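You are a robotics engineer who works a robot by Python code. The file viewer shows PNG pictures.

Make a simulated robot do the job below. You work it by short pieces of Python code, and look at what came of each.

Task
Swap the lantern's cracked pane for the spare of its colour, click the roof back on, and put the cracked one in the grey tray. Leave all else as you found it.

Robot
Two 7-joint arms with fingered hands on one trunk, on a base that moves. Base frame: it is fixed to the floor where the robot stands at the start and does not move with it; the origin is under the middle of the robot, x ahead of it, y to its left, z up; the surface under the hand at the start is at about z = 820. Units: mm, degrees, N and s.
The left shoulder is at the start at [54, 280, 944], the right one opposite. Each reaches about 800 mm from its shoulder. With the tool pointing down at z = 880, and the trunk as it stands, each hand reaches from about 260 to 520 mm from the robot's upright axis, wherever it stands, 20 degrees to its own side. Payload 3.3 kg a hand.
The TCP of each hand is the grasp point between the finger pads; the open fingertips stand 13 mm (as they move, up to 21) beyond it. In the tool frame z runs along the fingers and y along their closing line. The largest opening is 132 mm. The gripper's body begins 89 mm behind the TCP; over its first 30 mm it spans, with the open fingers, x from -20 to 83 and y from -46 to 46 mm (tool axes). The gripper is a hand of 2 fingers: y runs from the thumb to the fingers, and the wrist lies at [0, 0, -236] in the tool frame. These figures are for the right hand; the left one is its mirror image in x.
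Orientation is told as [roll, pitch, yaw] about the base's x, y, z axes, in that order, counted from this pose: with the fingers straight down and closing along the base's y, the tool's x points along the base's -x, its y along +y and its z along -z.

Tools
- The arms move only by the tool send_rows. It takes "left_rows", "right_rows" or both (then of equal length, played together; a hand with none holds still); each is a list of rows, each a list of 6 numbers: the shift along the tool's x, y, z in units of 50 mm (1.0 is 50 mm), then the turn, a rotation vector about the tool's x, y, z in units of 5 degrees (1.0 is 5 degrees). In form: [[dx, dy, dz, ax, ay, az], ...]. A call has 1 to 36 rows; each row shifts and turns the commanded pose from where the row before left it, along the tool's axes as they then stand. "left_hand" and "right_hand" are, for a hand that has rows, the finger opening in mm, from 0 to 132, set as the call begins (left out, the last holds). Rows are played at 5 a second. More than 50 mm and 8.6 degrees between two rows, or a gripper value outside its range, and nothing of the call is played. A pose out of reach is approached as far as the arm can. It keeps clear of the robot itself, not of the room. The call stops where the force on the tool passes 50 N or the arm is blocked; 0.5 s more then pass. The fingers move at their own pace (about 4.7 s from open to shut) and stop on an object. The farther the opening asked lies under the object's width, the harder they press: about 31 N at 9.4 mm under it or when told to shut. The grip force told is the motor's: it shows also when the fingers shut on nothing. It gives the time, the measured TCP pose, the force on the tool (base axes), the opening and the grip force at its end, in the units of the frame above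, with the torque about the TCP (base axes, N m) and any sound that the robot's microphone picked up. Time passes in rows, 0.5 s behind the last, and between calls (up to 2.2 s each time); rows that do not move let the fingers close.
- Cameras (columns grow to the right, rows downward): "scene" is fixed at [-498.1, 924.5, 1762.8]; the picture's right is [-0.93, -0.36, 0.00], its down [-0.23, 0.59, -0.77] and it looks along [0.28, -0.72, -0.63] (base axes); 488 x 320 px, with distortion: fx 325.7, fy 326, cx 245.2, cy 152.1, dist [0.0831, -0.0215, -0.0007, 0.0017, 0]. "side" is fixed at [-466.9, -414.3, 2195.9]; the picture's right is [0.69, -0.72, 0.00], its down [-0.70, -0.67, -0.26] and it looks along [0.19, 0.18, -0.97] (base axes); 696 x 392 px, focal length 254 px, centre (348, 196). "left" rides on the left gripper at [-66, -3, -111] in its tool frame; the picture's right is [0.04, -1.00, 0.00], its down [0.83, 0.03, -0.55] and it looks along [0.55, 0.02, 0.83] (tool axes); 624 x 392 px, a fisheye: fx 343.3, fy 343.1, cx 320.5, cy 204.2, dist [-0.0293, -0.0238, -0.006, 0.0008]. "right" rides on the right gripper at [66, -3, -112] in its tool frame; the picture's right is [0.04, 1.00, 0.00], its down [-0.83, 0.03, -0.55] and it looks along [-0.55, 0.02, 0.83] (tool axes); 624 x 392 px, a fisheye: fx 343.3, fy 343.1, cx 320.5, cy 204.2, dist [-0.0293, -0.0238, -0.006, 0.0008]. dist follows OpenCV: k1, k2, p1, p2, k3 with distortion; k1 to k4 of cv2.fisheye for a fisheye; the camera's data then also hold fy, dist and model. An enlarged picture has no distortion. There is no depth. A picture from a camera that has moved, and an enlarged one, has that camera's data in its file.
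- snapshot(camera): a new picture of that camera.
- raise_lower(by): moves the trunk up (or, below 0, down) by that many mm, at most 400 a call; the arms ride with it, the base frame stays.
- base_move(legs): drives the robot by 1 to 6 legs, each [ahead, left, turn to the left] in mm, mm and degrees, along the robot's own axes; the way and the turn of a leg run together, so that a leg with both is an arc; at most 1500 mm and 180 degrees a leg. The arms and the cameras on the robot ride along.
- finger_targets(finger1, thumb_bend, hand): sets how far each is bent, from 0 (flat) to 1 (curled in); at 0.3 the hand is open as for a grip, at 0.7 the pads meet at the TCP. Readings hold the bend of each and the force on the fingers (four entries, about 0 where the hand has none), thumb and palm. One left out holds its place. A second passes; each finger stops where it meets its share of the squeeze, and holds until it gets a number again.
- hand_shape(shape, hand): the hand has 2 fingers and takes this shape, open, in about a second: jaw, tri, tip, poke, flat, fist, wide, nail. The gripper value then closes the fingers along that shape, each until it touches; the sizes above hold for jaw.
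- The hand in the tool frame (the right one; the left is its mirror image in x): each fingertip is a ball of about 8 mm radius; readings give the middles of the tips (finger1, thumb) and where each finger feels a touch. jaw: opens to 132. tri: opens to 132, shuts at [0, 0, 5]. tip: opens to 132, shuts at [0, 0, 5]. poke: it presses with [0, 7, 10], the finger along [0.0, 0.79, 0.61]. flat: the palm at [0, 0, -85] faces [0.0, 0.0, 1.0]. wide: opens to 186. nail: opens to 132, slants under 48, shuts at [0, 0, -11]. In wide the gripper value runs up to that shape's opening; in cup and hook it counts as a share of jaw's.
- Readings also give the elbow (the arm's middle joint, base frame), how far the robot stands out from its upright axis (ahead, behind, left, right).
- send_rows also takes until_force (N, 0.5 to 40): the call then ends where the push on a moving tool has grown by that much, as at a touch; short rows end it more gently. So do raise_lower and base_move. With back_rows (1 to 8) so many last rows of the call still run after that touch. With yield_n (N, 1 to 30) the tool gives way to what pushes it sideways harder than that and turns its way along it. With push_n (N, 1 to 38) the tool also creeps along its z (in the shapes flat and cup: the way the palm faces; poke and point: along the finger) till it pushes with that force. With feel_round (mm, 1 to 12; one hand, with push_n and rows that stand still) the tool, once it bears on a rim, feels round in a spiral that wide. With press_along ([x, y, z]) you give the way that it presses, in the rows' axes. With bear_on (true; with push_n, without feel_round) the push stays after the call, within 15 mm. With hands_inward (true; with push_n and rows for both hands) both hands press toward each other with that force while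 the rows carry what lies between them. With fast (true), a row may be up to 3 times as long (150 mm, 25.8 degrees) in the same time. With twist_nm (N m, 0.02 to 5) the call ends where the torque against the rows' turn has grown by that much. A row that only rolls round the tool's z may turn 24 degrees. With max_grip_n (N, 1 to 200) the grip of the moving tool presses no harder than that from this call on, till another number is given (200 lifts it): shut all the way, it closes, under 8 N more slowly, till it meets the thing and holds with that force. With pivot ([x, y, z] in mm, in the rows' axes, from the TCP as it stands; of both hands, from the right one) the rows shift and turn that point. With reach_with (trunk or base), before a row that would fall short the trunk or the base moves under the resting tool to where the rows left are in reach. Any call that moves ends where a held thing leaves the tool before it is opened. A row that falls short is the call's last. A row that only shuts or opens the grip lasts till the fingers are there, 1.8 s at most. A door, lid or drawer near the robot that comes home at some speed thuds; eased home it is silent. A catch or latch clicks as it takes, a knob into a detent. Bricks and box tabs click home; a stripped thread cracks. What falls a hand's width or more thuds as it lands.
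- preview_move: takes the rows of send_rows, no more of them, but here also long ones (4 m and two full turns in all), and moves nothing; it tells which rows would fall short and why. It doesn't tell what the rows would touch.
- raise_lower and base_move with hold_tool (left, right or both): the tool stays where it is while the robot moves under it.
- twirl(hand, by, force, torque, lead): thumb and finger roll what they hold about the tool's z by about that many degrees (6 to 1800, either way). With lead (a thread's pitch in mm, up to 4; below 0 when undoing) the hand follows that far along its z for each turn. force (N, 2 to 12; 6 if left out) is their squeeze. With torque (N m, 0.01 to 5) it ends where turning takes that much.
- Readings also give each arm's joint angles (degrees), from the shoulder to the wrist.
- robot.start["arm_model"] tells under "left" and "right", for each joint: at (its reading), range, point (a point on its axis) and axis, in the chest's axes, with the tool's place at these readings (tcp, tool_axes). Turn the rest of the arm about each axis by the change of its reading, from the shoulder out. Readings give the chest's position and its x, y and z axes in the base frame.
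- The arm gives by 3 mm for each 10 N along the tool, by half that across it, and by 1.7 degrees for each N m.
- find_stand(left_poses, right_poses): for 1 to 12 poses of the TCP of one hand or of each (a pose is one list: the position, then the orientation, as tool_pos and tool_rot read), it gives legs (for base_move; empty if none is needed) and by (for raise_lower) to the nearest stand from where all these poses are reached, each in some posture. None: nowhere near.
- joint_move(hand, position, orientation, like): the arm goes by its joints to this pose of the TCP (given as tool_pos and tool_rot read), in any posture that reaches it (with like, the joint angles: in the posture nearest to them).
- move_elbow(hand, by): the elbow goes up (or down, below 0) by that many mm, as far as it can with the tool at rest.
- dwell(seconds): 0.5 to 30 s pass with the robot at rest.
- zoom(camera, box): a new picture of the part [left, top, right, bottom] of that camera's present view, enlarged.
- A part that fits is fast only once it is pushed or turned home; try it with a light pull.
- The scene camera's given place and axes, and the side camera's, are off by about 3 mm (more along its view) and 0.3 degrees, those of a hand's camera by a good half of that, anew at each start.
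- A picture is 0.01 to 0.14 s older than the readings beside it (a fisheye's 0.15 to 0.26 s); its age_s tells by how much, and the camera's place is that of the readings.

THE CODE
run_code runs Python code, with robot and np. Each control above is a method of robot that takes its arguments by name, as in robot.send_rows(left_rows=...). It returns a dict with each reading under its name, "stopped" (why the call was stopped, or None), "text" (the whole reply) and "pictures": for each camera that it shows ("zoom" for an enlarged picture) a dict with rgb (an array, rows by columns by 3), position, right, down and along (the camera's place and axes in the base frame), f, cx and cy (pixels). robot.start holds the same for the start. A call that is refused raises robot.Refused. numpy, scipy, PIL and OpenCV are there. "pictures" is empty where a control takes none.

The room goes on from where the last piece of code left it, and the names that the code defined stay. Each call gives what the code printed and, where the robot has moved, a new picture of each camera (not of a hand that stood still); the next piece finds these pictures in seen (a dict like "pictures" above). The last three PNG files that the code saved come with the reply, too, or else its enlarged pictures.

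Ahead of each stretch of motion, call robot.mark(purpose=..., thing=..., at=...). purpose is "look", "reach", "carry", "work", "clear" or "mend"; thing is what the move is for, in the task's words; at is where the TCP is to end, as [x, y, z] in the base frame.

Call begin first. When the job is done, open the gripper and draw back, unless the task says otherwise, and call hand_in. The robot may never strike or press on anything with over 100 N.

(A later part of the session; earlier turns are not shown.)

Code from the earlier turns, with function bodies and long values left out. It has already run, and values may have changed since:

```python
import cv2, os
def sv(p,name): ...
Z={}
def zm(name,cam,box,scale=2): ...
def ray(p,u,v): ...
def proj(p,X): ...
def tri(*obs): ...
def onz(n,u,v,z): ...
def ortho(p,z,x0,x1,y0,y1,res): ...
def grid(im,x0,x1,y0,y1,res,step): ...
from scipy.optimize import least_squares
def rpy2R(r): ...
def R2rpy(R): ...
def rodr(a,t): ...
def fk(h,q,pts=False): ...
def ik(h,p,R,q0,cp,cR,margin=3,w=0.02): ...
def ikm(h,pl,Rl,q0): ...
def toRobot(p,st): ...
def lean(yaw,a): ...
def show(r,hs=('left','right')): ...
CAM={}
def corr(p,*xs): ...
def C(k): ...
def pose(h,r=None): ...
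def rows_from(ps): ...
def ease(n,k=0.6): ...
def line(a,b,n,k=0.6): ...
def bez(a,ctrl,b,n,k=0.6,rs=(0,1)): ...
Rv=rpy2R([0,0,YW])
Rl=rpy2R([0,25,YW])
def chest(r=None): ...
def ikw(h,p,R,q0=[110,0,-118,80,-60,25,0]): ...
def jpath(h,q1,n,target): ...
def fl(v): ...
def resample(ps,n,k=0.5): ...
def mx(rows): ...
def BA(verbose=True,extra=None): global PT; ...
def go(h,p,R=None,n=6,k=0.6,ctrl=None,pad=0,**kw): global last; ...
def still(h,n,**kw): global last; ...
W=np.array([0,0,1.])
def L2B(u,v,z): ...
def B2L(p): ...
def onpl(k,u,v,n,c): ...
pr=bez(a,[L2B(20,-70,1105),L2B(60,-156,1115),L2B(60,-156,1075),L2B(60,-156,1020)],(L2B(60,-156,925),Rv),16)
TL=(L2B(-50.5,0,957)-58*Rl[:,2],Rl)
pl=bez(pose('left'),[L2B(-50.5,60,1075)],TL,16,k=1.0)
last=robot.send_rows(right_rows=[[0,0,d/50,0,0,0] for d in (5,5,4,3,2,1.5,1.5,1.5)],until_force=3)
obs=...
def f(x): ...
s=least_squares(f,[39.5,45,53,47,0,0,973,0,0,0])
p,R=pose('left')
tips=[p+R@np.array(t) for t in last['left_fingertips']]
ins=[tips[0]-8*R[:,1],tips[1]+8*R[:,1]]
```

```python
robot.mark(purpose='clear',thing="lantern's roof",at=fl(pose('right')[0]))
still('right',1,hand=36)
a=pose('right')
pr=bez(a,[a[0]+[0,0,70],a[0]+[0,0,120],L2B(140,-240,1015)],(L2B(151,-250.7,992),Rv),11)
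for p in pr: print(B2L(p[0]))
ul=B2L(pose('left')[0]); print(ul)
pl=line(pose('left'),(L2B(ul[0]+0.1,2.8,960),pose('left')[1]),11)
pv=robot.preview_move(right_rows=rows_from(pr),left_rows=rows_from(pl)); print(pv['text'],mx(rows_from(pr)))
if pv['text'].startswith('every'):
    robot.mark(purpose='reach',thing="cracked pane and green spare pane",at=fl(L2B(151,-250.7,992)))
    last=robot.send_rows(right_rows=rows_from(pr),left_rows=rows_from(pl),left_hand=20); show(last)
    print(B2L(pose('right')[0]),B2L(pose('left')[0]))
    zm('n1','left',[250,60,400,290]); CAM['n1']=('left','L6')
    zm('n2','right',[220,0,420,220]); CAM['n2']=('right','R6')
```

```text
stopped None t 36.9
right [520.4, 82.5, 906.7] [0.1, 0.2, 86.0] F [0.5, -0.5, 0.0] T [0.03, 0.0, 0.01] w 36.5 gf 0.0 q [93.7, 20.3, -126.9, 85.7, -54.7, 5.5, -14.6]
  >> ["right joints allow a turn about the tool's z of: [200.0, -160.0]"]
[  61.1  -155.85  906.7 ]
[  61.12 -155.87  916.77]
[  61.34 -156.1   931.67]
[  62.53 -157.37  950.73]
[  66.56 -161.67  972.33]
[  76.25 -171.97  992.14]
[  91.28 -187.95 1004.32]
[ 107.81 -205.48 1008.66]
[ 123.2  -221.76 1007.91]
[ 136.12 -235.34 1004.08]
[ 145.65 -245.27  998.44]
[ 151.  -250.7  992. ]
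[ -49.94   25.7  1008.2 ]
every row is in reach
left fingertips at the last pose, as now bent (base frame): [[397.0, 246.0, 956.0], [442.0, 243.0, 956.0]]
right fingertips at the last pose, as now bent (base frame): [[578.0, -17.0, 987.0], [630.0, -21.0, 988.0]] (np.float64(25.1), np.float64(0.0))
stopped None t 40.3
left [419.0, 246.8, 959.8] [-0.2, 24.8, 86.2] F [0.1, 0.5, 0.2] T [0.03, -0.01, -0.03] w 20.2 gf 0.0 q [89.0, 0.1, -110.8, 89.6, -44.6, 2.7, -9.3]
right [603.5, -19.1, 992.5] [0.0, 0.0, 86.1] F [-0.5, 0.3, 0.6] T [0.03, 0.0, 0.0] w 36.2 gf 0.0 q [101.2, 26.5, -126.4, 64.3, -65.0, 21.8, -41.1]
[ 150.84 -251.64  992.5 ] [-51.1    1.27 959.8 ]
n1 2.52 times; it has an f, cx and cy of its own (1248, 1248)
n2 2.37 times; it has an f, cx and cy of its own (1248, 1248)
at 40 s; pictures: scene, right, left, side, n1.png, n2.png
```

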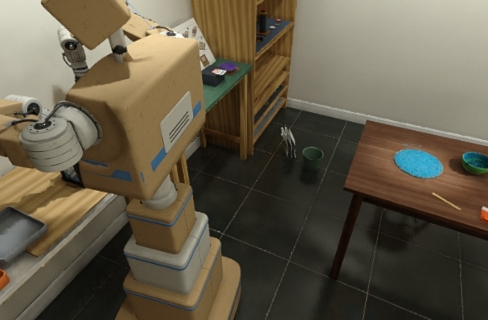

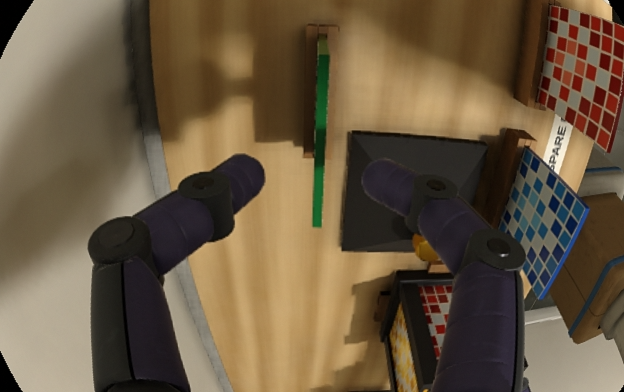

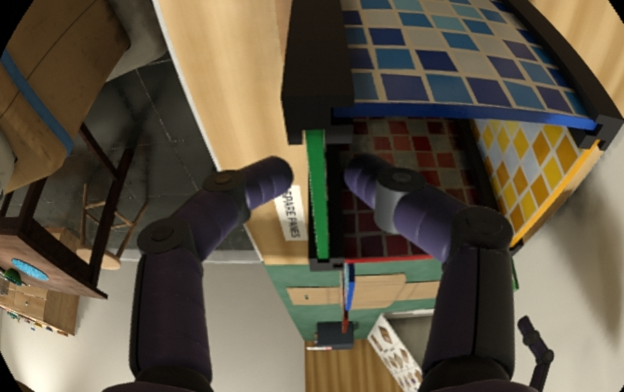

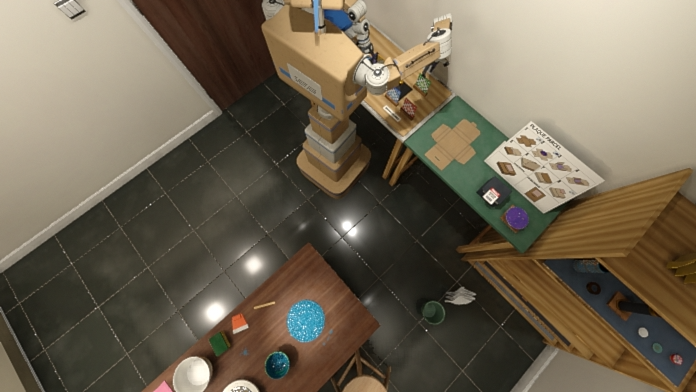

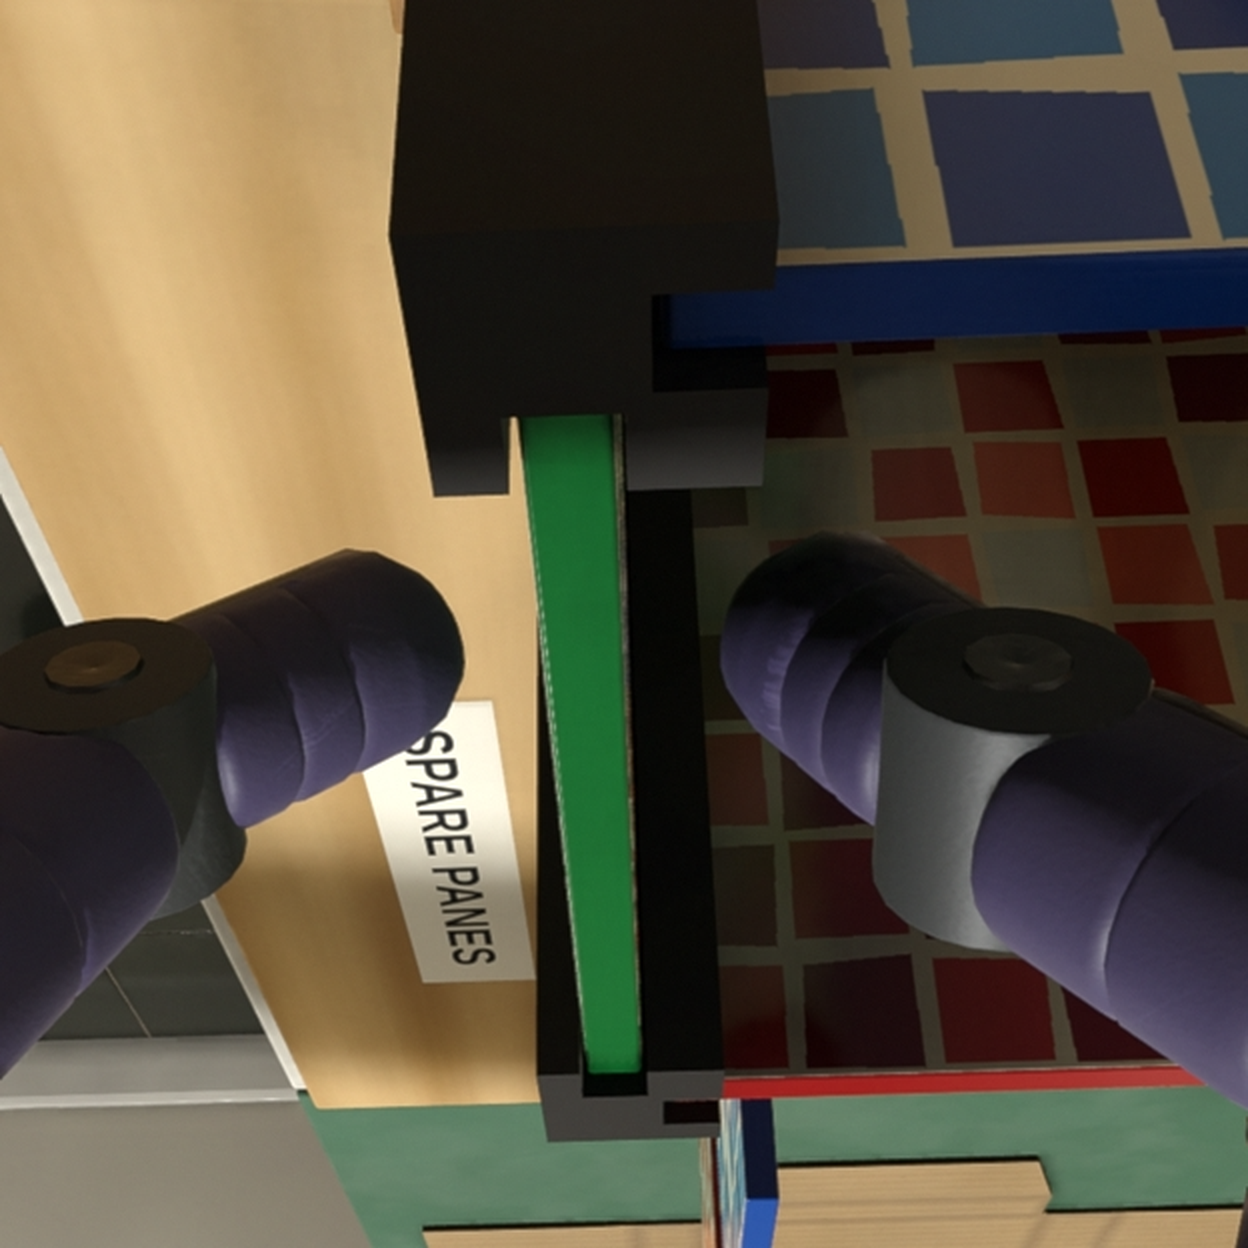

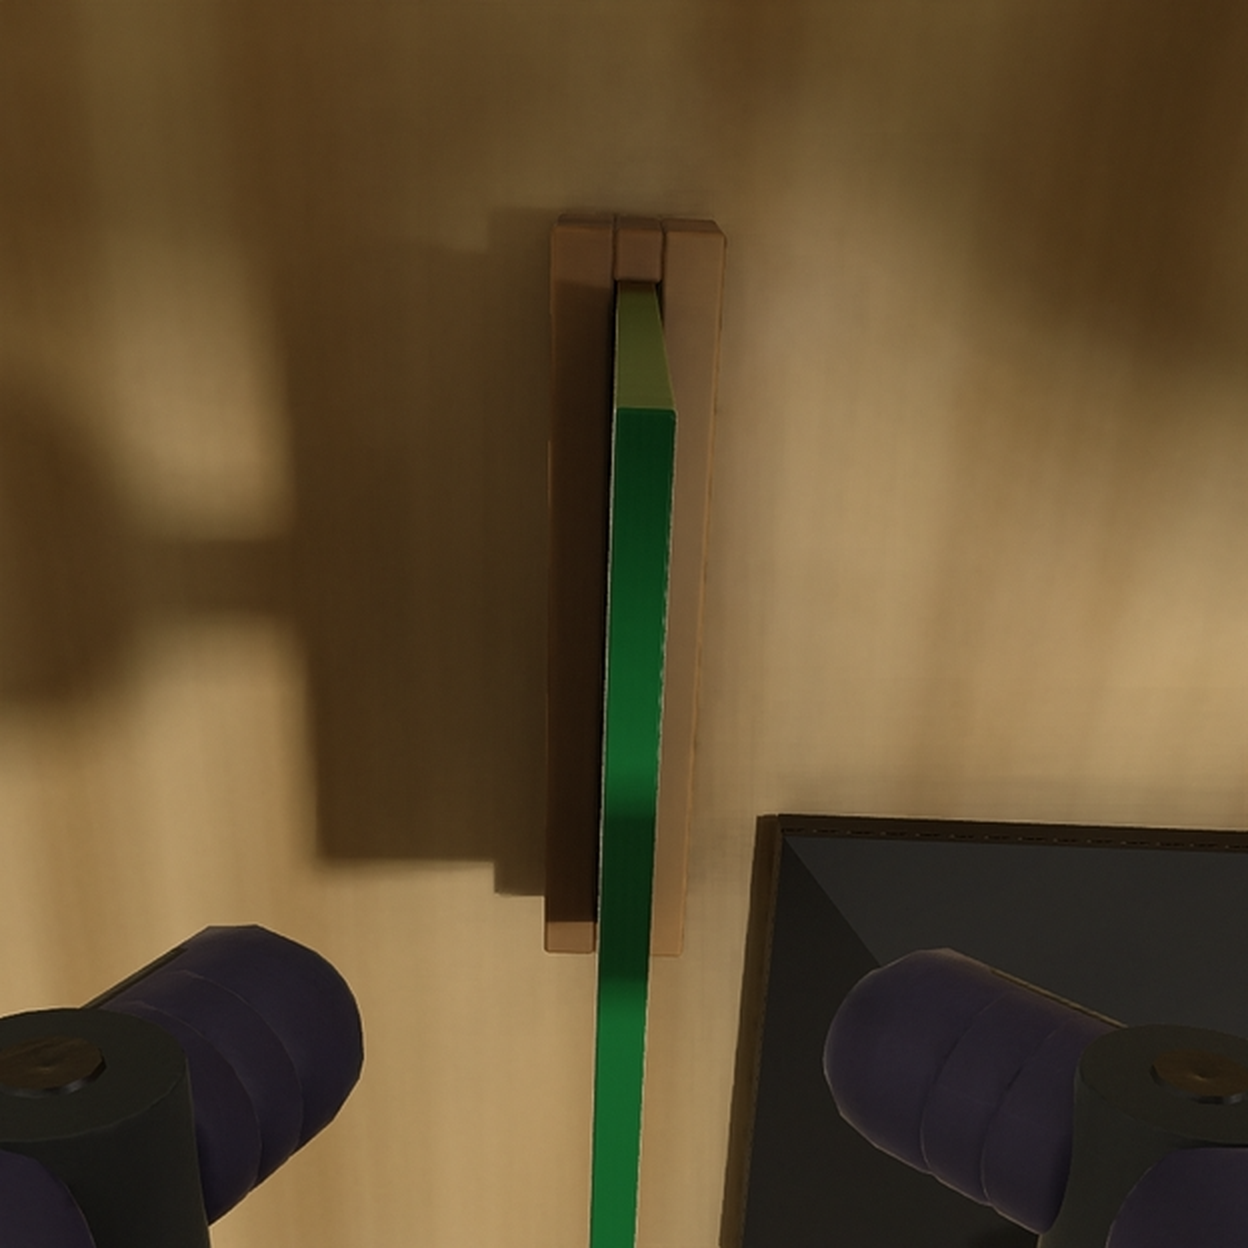

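```python
zm('n3','right',[280,190,355,260]); CAM['n3']=('right','R6')
im=np.asarray(Z['n3']['rgb']).astype(int); m=(im[...,1]>im[...,0]+30)
ys,xs=np.nonzero(m); yb=ys.max(); sel=ys==yb-3; print(yb,xs[sel].min(),xs[sel].max())
for z in (953,954.7,956.5):
    n=onpl('n2',646,409,W,z); fa=onpl('n3',xs[sel].mean()*2+.5,yb*2+1.5,W,z); print(z,n,fa,fa[1]-n[1],(n+fa)/2)
print(onpl('n2',638,281,W,859.5))
print(last['right_fingertips'],last['left_fingertips'])
print(onpl('n1',433,496,W,972),onpl('n1',538,1075,W,972),onpl('n1',389,234,W,972),onpl('n1',548,1141,W,972))
```

```text
n3 6.78 times; it has an f, cx and cy of its own (1248, 1248)
329 280 340
953 [ 151.17 -291.76  953.  ] [ 151.22 -203.18  953.  ] 88.57891521049959 [ 151.2  -247.47  953.  ]
954.7 [ 151.2  -292.01  954.7 ] [ 151.25 -204.48  954.7 ] 87.525969307526 [ 151.23 -248.24  954.7 ]
956.5 [ 151.24 -292.27  956.5 ] [ 151.28 -205.86  956.5 ] 86.4110854102598 [ 151.26 -249.07  956.5 ]
[ 151.16 -292.88  859.5 ]
[[0.0, 26.1, 4.3], [-0.8, -26.6, 4.5]] [[-0.2, 17.3, 5.6], [0.0, -18.5, 5.6]]
[-57.86  37.   972.  ] [-57.55 -44.47 972.  ] [-57.76  54.84 972.  ] [-57.69 -62.02 972.  ]
at 40 s; pictures: n3.png
```

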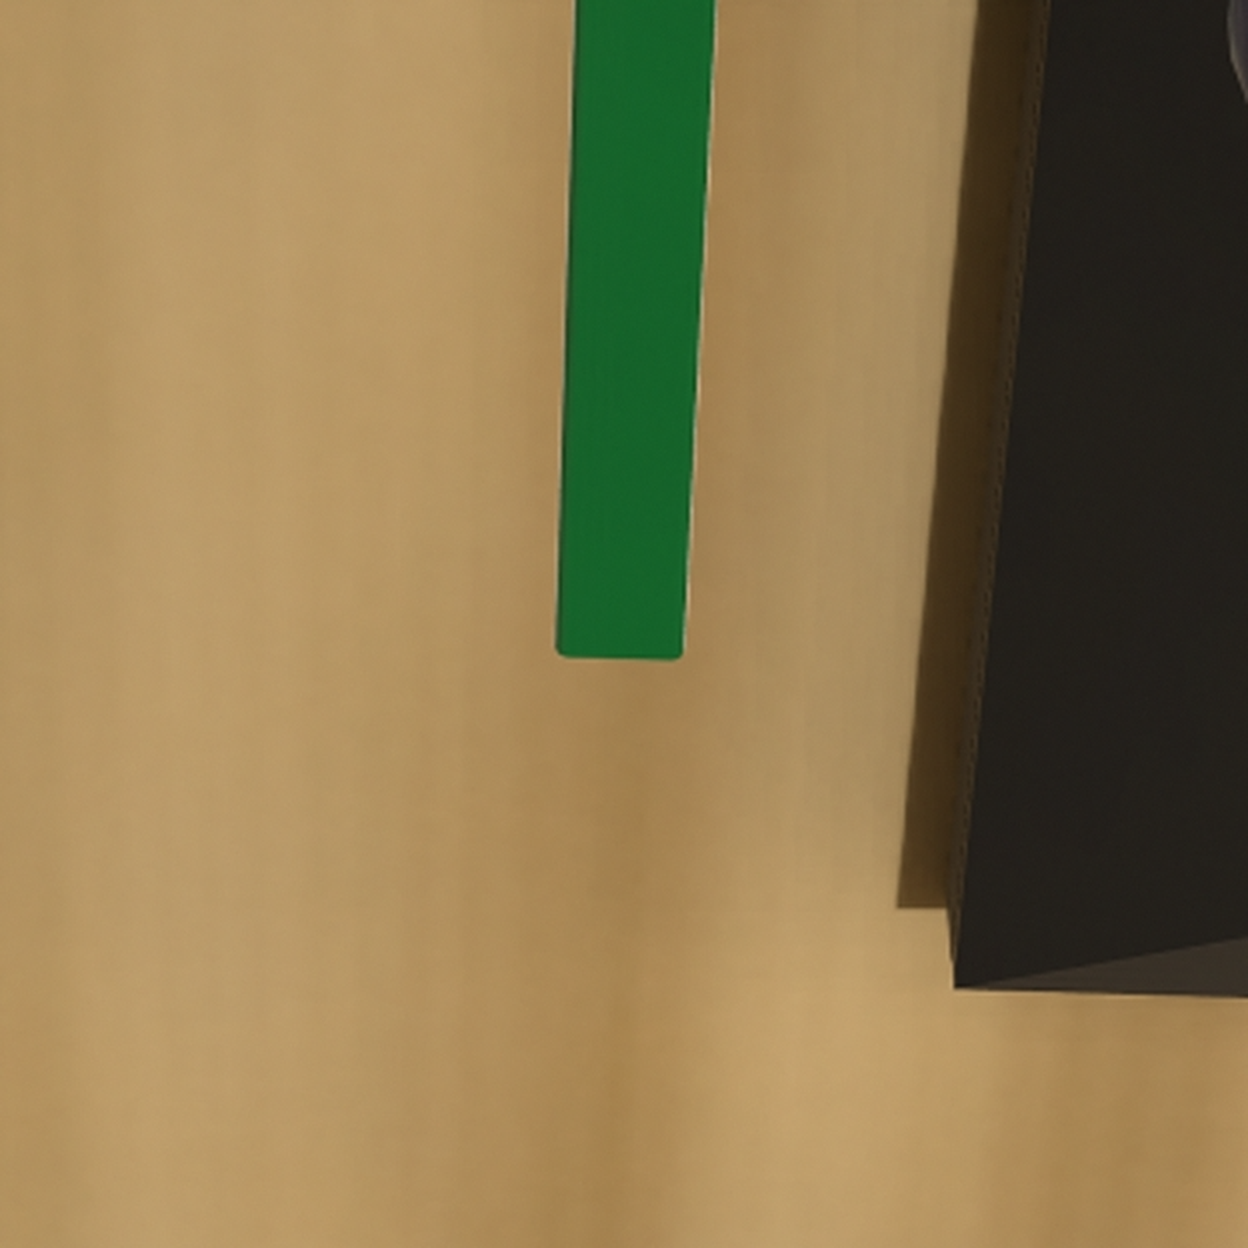

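```python
def heard(): print([l for l in last['text'].split('\n') if 'heard' in l or 'touch' in l or 'fingertips' in l or 'mean' in l])
pr=line(pose('right'),(L2B(151.2,-248.4,944.5),Rv),6)
robot.mark(purpose='reach',thing="green spare pane",at=fl(pr[-1][0]))
last=robot.send_rows(right_rows=rows_from(pr),left_rows=[[0]*6]*6,left_hand=0,right_hand=20,max_grip_n=20); show(last); heard()
print(B2L(pose('right')[0]),B2L(pose('left')[0]))
zm('n4','left',[250,60,400,290]); CAM['n4']=('left','L7')
zm('n5','right',[200,20,440,300]); CAM['n5']=('right','R7')
```

```text
stopped None t 42.0
left [418.9, 246.8, 959.4] [-0.2, 24.8, 86.2] F [-0.2, -0.7, -0.2] T [-0.02, 0.04, -0.03] w 1.3 gf 19.8 q [88.9, 0.0, -110.8, 89.6, -44.6, 2.6, -9.3]
right [604.6, -14.4, 943.3] [0.0, 0.0, 86.0] F [-0.1, -1.1, -0.4] T [-0.01, 0.01, 0.01] w 20.3 gf 0.1 q [94.3, 24.4, -126.8, 59.6, -60.3, 20.0, -41.3]
['left_fingertips: [[-0.4, 6.7, 5.3], [-0.1, -8.3, 4.2]]', 'left_touch: [[-0.3, 1.9, 5.3], [0.3, -2.8, 4.3]]', 'right_fingertips: [[-0.8, 18.3, 4.7], [0.2, -18.6, 4.8]]']
[ 151.62 -246.88  943.3 ] [-51.2    1.27 959.4 ]
n4 2.52 times; it has an f, cx and cy of its own (1248, 1248)
n5 1.93 times; it has an f, cx and cy of its own (1248, 1248)
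at 42 s; pictures: scene, right, left, side, n4.png, n5.png
```

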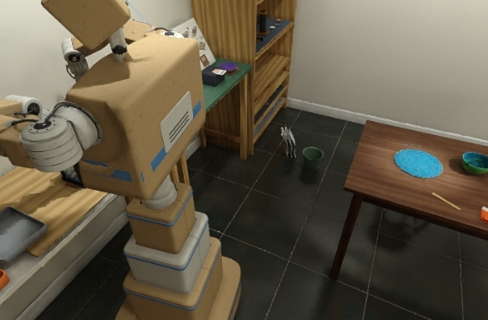

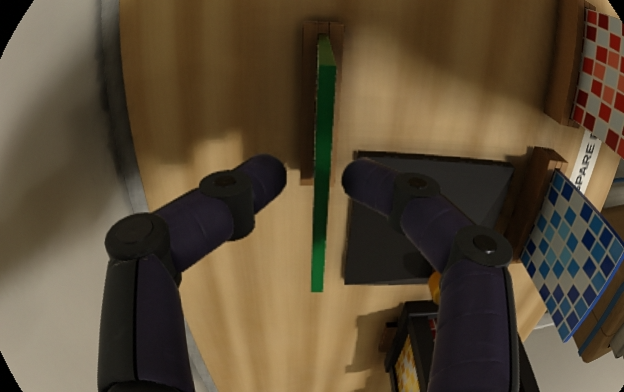

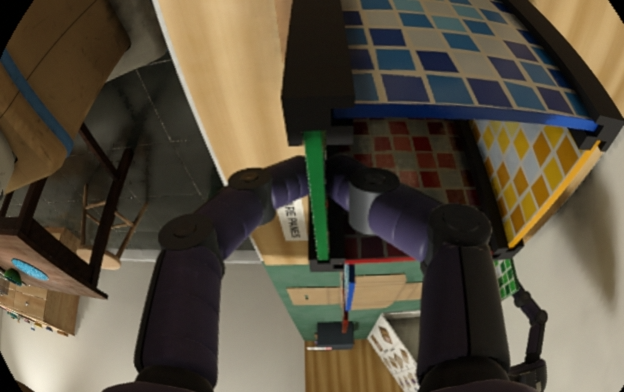

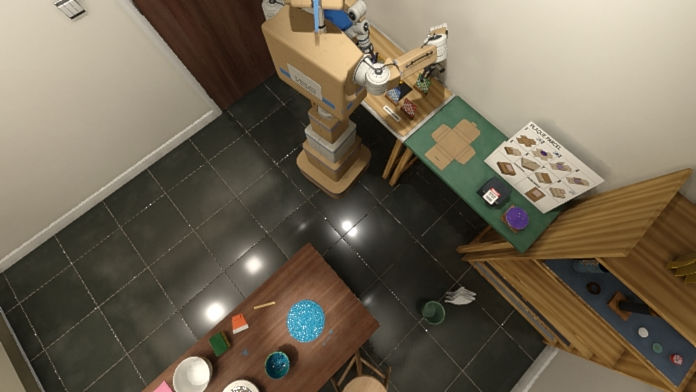

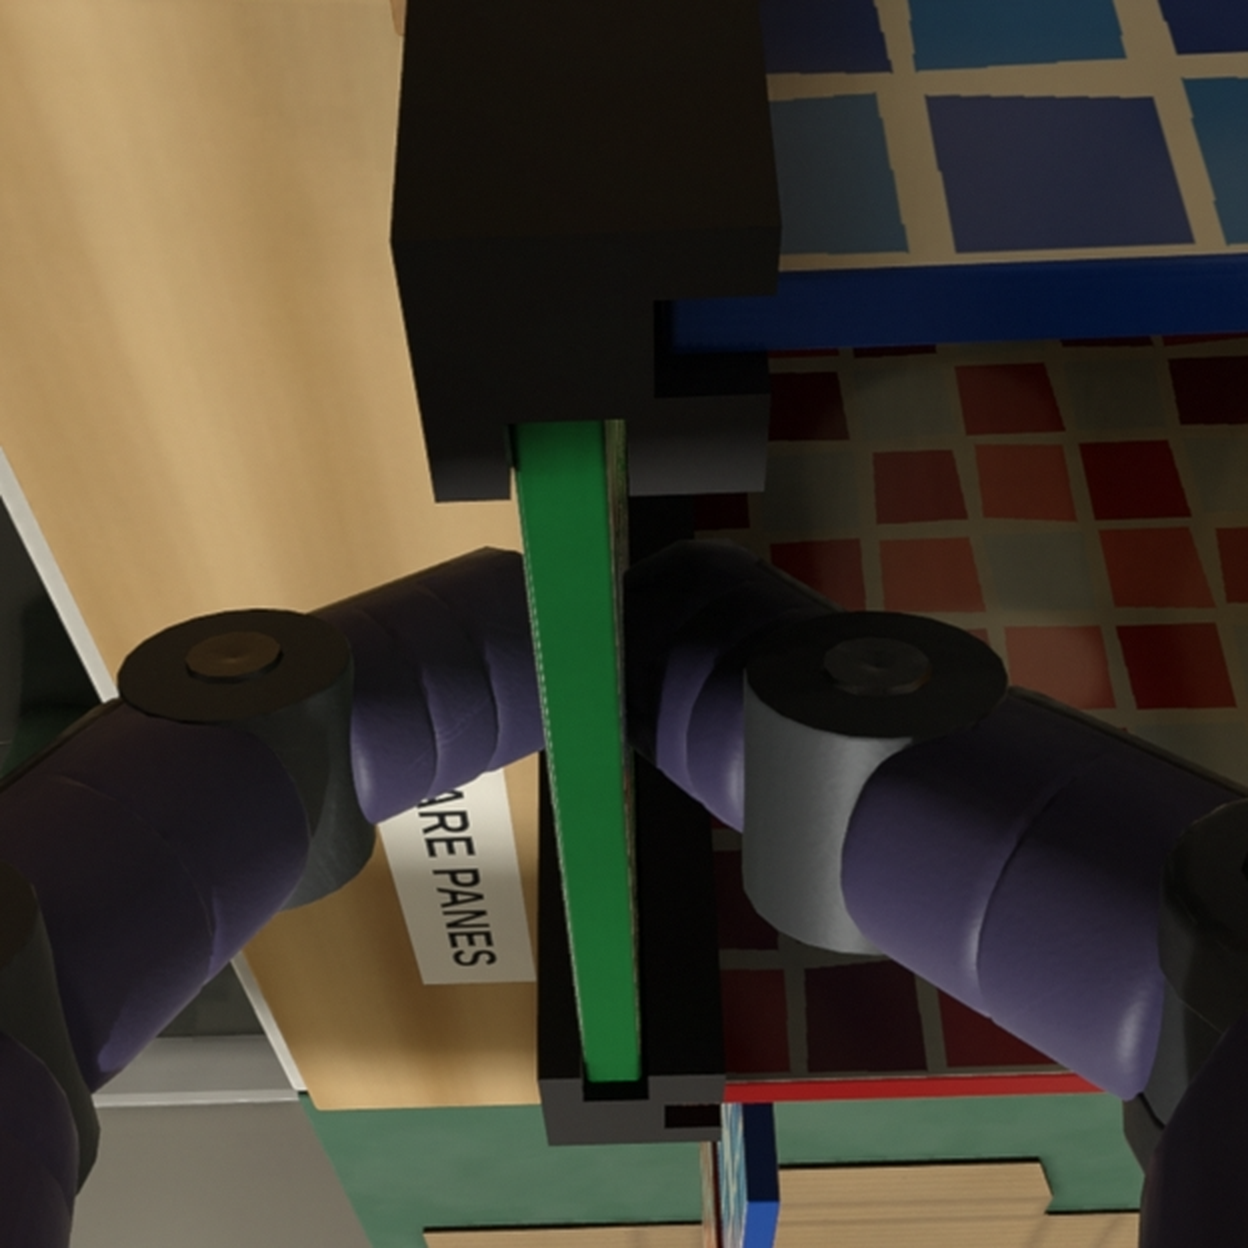

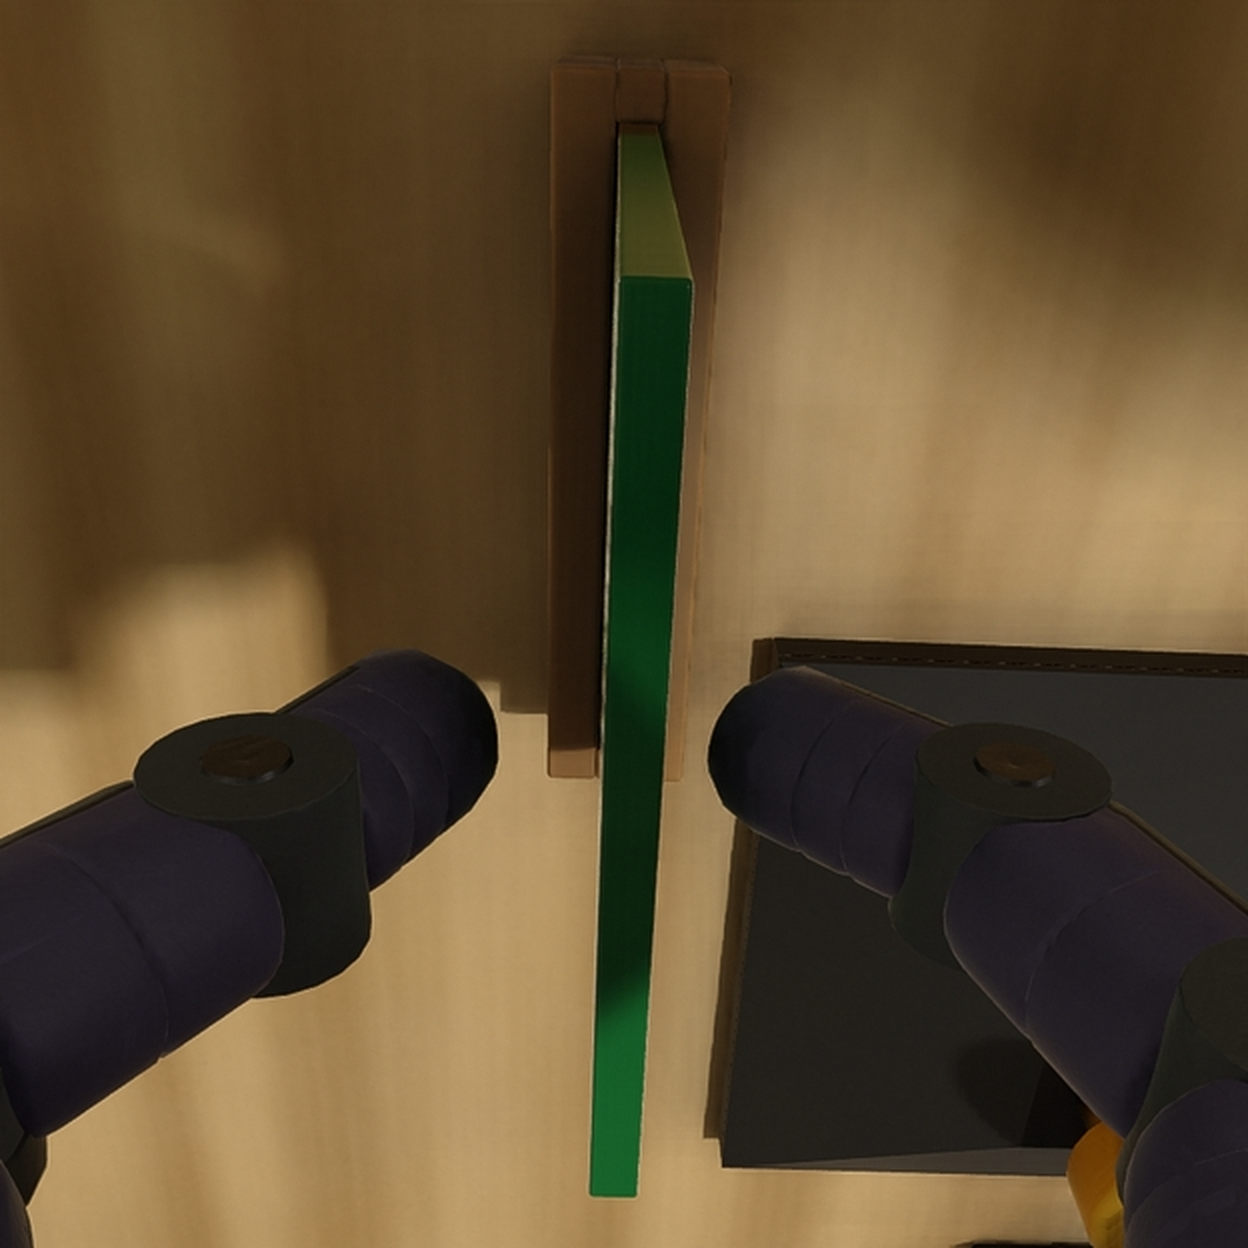

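```python
p,R=pose('right')
for z in (953,954.7,956):
    n=onpl('n5',656,277,W,z); fa=onpl('n5',613,1197,W,z); print(z,n,fa,fa[1]-n[1],(n+fa)/2, R.T@(L2B(*((n+fa)/2))-p))
print(onpl('n5',639,124,W,859.5))
zt=p[2]-4.8
print(onpl('n5',497,745,W,zt),onpl('n5',709,755,W,zt),B2L(p))
```

```text
953 [ 150.71 -292.54  953.  ] [ 150.59 -204.27  953.  ] 88.2676232877499 [ 150.65 -248.4   953.  ] [ 1.53  0.96 -9.7 ]
954.7 [ 150.76 -292.85  954.7 ] [ 150.64 -206.18  954.7 ] 86.66299362242776 [ 150.7  -249.51  954.7 ] [  2.64   0.91 -11.4 ]
956 [ 150.8  -293.08  956.  ] [ 150.68 -207.64  956.  ] 85.43592387835793 [ 150.74 -250.36  956.  ] [  3.49   0.87 -12.7 ]
[ 151.05 -293.3   859.5 ]
[ 162.99 -248.74  938.5 ] [ 143.2  -248.44  938.5 ] [ 151.62 -246.88  943.3 ]
at 42 s; pictures: none, as the robot has not moved
```

```python
LGRIP=pose('left')
a=pose('left'); pl=line(a,(a[0]+[0,0,138],a[1]),14)
rr=[[1.5/50,2.2/50,0,0,0,0]]+[[0]*6]*13
pv=robot.preview_move(right_rows=rr,left_rows=rows_from(pl)); print(pv['text'])
robot.mark(purpose='work',thing="cracked pane",at=fl(pl[-1][0]))
last=robot.send_rows(right_rows=rr,left_rows=rows_from(pl),right_hand=0); show(last); heard()
print(B2L(pose('right')[0]),B2L(pose('left')[0]))
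zm('p1','left',[220,0,420,290]); CAM['p1']=('left','L8')
zm('p2','right',[200,20,440,300]); CAM['p2']=('right','R8')
```

```text
every row is in reach
left fingertips at the last pose, as now bent (base frame): [[412.0, 246.0, 1094.0], [427.0, 245.0, 1095.0]]
right fingertips at the last pose, as now bent (base frame): [[584.0, -16.0, 939.0], [620.0, -18.0, 939.0]]
stopped None t 45.2
left [419.2, 247.0, 1097.2] [-0.1, 24.7, 86.3] F [-0.8, 0.0, -1.4] T [0.0, 0.0, -0.04] w 1.2 gf 20.2 q [105.9, 3.4, -98.7, 97.8, -54.5, 14.8, 1.8]
right [602.3, -17.2, 942.9] [-0.1, -0.1, 86.5] F [-0.7, -0.5, -0.6] T [-0.01, 0.06, -0.03] w 1.9 gf 20.2 q [94.5, 25.1, -126.8, 60.6, -60.2, 19.7, -41.7]
['left_fingertips: [[-0.4, 6.7, 5.3], [-0.1, -8.3, 4.2]]', 'left_touch: [[0.0, 1.7, 6.0], [-0.1, -3.0, 4.0]]', 'right_fingertips: [[-0.4, 8.7, 4.6], [-0.5, -5.7, 4.0]]', 'right_touch: [[0.3, 3.5, 3.9], [0.0, 0.0, 3.2]]']
[ 149.51 -249.82  942.9 ] [ -50.91    1.48 1097.2 ]
p1 1.85 times; it has an f, cx and cy of its own (1248, 1248)
p2 1.93 times; it has an f, cx and cy of its own (1248, 1248)
at 45 s; pictures: scene, right, left, side, p1.png, p2.png
```

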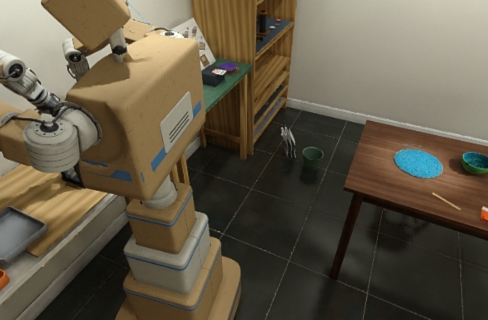

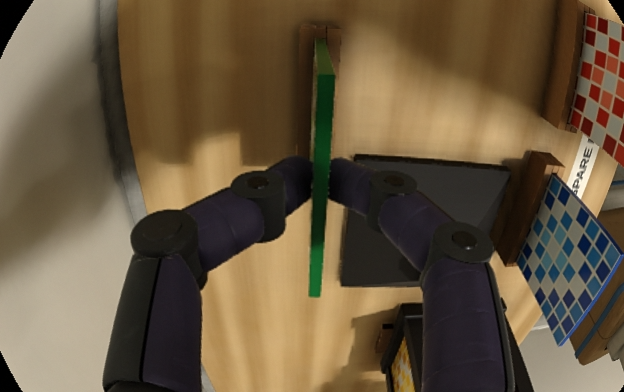

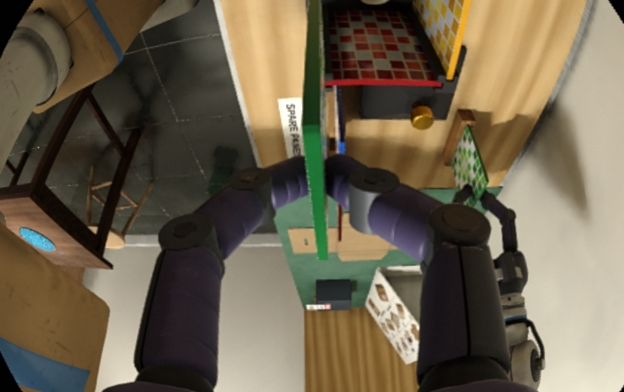

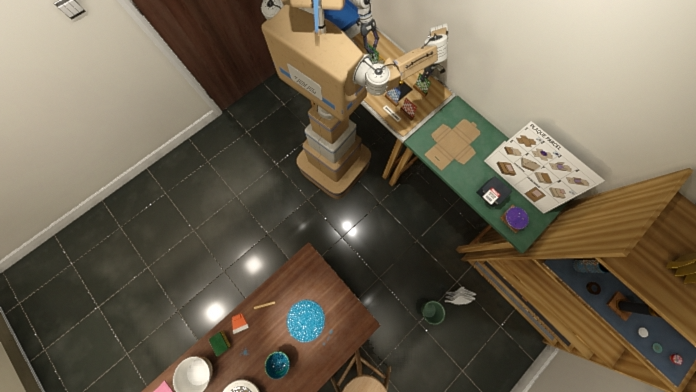

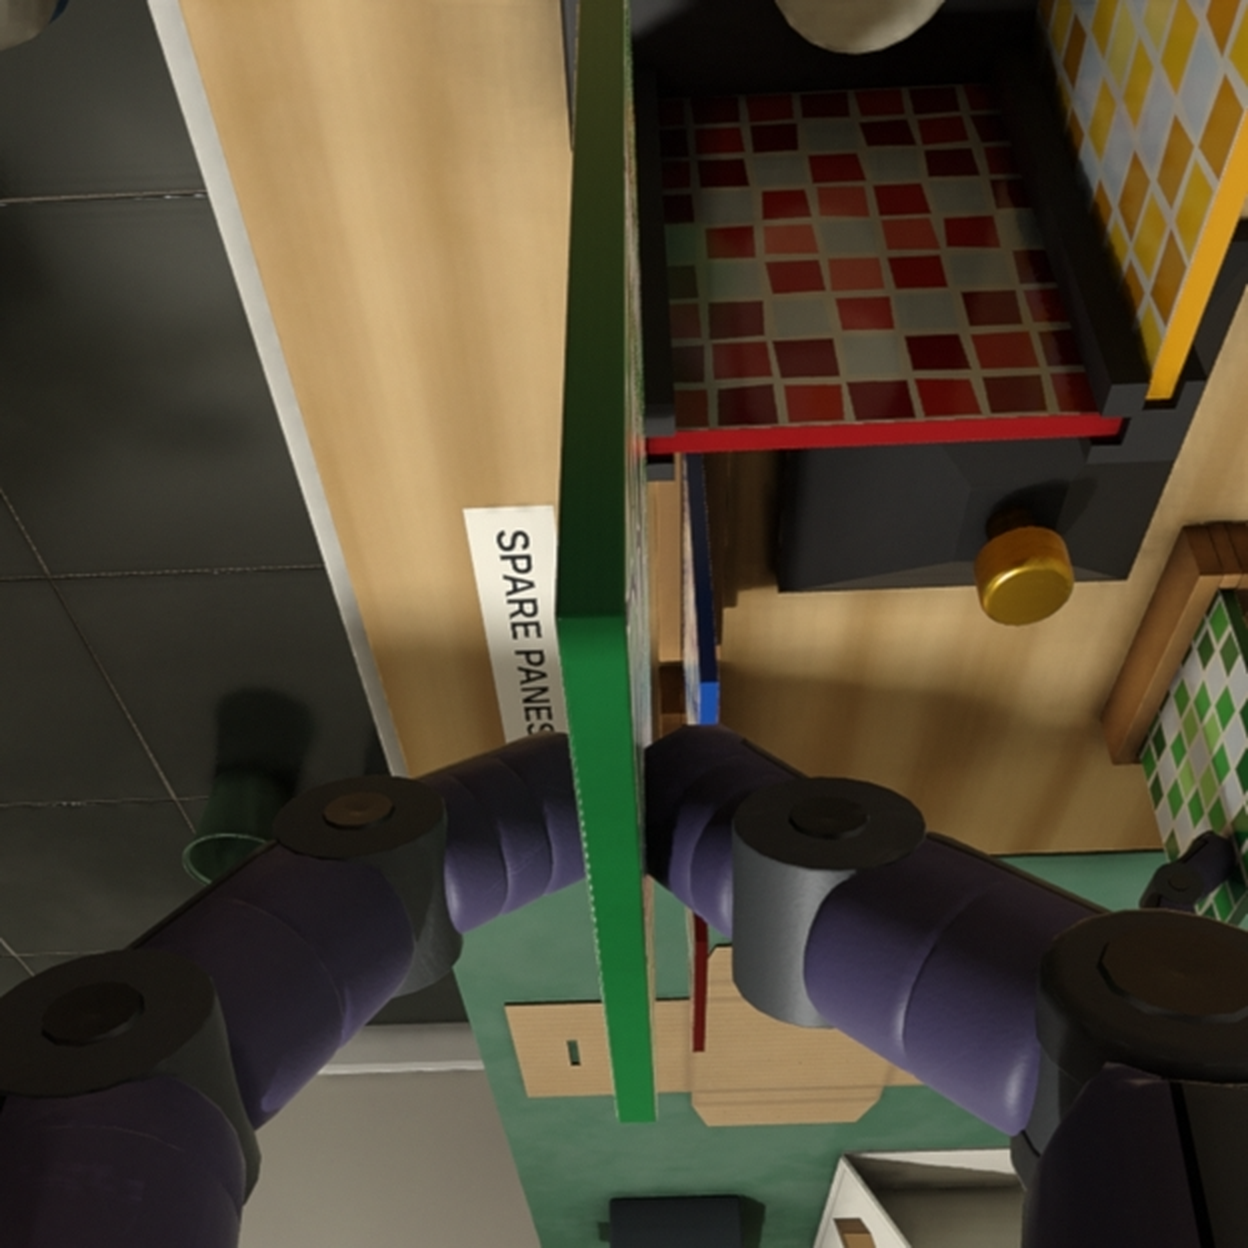

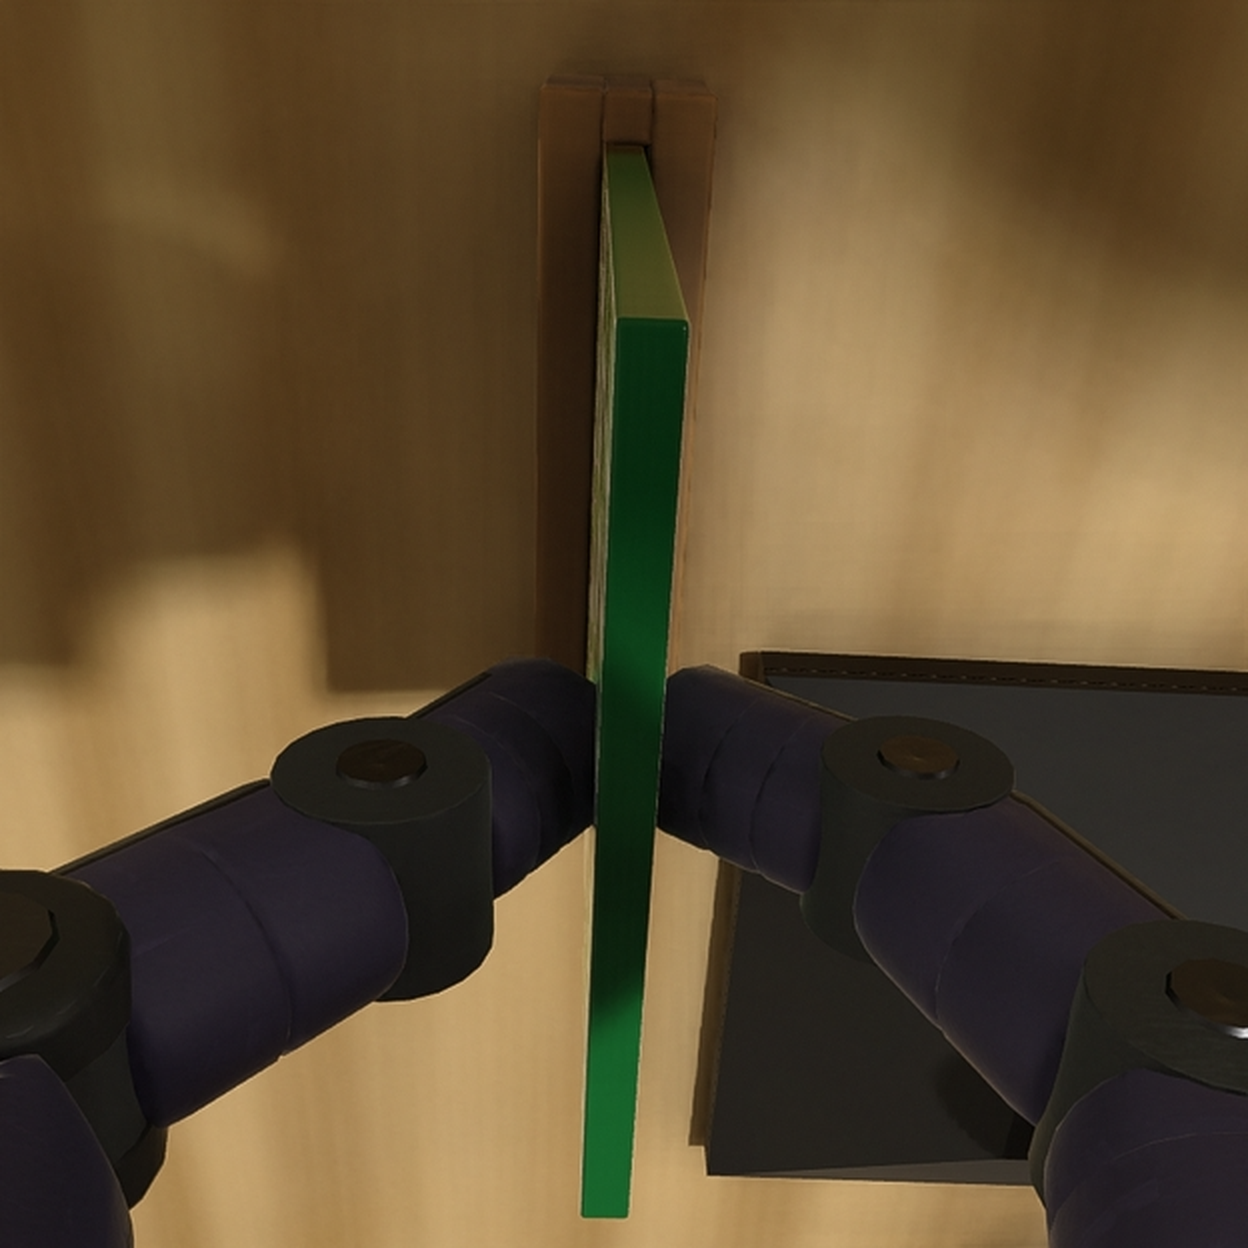

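```python
a=pose('right')
up=line(a,(a[0]+[0,0,32],a[1]),4,k=0); 
up=[(a[0]+[0,0,d],a[1]) for d in (0,4,11,20,32)]
pr=up[:-1]+bez(up[-1],[a[0]+[0,0,130],L2B(120,-215,1135),L2B(-10,-50,1130)],(L2B(-48.5,0,1095),Rv),16,k=0.55)
pl=bez(pose('left'),[L2B(-70,110,1110),L2B(-95,185,1085)],(L2B(-100,185,990),Rl),20)
for p,q in zip(pr,pl): print(B2L(p[0])-[0,0,108],B2L(q[0])-[0,0,109])
pv=robot.preview_move(right_rows=rows_from(pr),left_rows=rows_from(pl)); print(pv['text'],mx(rows_from(pr)))
```

```text
[ 149.51 -249.82  834.9 ] [-50.91   1.48 988.2 ]
[ 149.51 -249.82  838.9 ] [-51.96   7.36 988.86]
[ 149.51 -249.82  845.9 ] [-53.36  15.05 989.62]
[ 149.51 -249.82  854.9 ] [-55.14  24.48 990.37]
[ 149.51 -249.82  866.9 ] [-57.3   35.55 990.99]
[ 149.28 -249.55  880.35] [-59.85  48.1  991.3 ]
[ 148.14 -248.18  897.88] [-62.8   61.93 991.1 ]
[ 145.04 -244.42  918.86] [-66.12  76.76 990.13]
[ 138.49 -236.4   941.65] [-69.79  92.29 988.12]
[ 127.34 -222.61  963.35] [-73.74 108.11 984.73]
[ 111.9  -203.39  981.13] [-77.88 123.73 979.62]
[  93.58 -180.46  994.03] [-82.07 138.54 972.53]
[  73.78 -155.58 1002.51] [-86.11 151.81 963.33]
[  53.55 -130.07 1007.34] [-89.75 162.88 952.28]
[  33.68 -104.94 1009.25] [-92.82 171.36 940.02]
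[  14.82  -81.01 1008.82] [-95.22 177.3  927.44]
[  -2.49  -58.99 1006.53] [-97.   181.1  915.34]
[ -17.8   -39.46 1002.81] [-98.25 183.31 904.33]
[-30.74 -22.9  998.04] [-99.1  184.44 894.81]
[-41.03  -9.66 992.61] [-99.65 184.9  886.99]
[-48.5  -0.  987. ] [-100.  185.  881.]
every row is in reach
left fingertips at the last pose, as now bent (base frame): [[376.0, 432.0, 986.0], [391.0, 431.0, 987.0]]
right fingertips at the last pose, as now bent (base frame): [[413.0, 246.0, 1093.0], [428.0, 245.0, 1093.0]] (np.float64(32.9), np.float64(0.0))
at 45 s; pictures: scene, side
```

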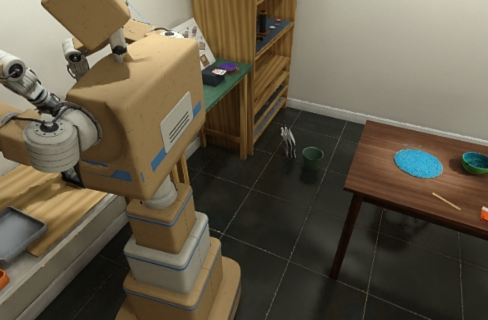

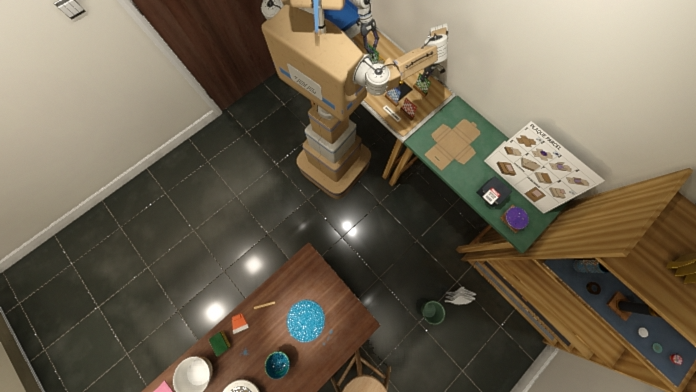

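```python
robot.mark(purpose='carry',thing="green spare pane",at=fl(pr[-1][0]))
last=robot.send_rows(right_rows=rows_from(pr),left_rows=rows_from(pl)); show(last); heard()
print(B2L(pose('right')[0]),B2L(pose('left')[0]))
zm('q1','left',[335,225,435,345]); CAM['q1']=('left','L9')
zm('q2','right',[270,0,370,110]); CAM['q2']=('right','R9')
zm('q3','right',[130,0,440,310]); CAM['q3']=('right','R9')
```

```text
stopped None t 50.4
left [384.3, 432.8, 990.2] [-0.1, 25.0, 86.1] F [0.1, 0.5, -0.7] T [0.0, -0.02, -0.03] w 1.2 gf 19.8 q [93.3, 37.9, -109.6, 118.8, -49.8, 2.1, -20.4]
right [421.6, 244.9, 1097.7] [0.4, -0.1, 85.9] F [0.0, 0.4, -1.2] T [0.05, 0.03, 0.0] w 1.9 gf 20.5 q [117.3, 1.6, -105.9, 102.8, -69.1, 23.2, 21.0]
['left_fingertips: [[-0.4, 6.7, 5.3], [-0.1, -8.3, 4.2]]', 'left_touch: [[0.3, 1.6, 5.0], [1.0, -2.3, 3.9]]', 'right_fingertips: [[-0.4, 8.7, 4.6], [-0.5, -5.7, 4.0]]', 'right_touch: [[0.0, 3.8, 3.8], [0.6, -1.2, 4.4]]']
[ -48.38   -0.45 1097.7 ] [-98.21 184.52 990.2 ]
q1 4.56 times; it has an f, cx and cy of its own (1248, 1248)
q2 4.38 times; it has an f, cx and cy of its own (1248, 1248)
q3 1.52 times; it has an f, cx and cy of its own (1248, 1248)
at 50 s; pictures: scene, right, left, side, q1.png, q2.png, q3.png
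```

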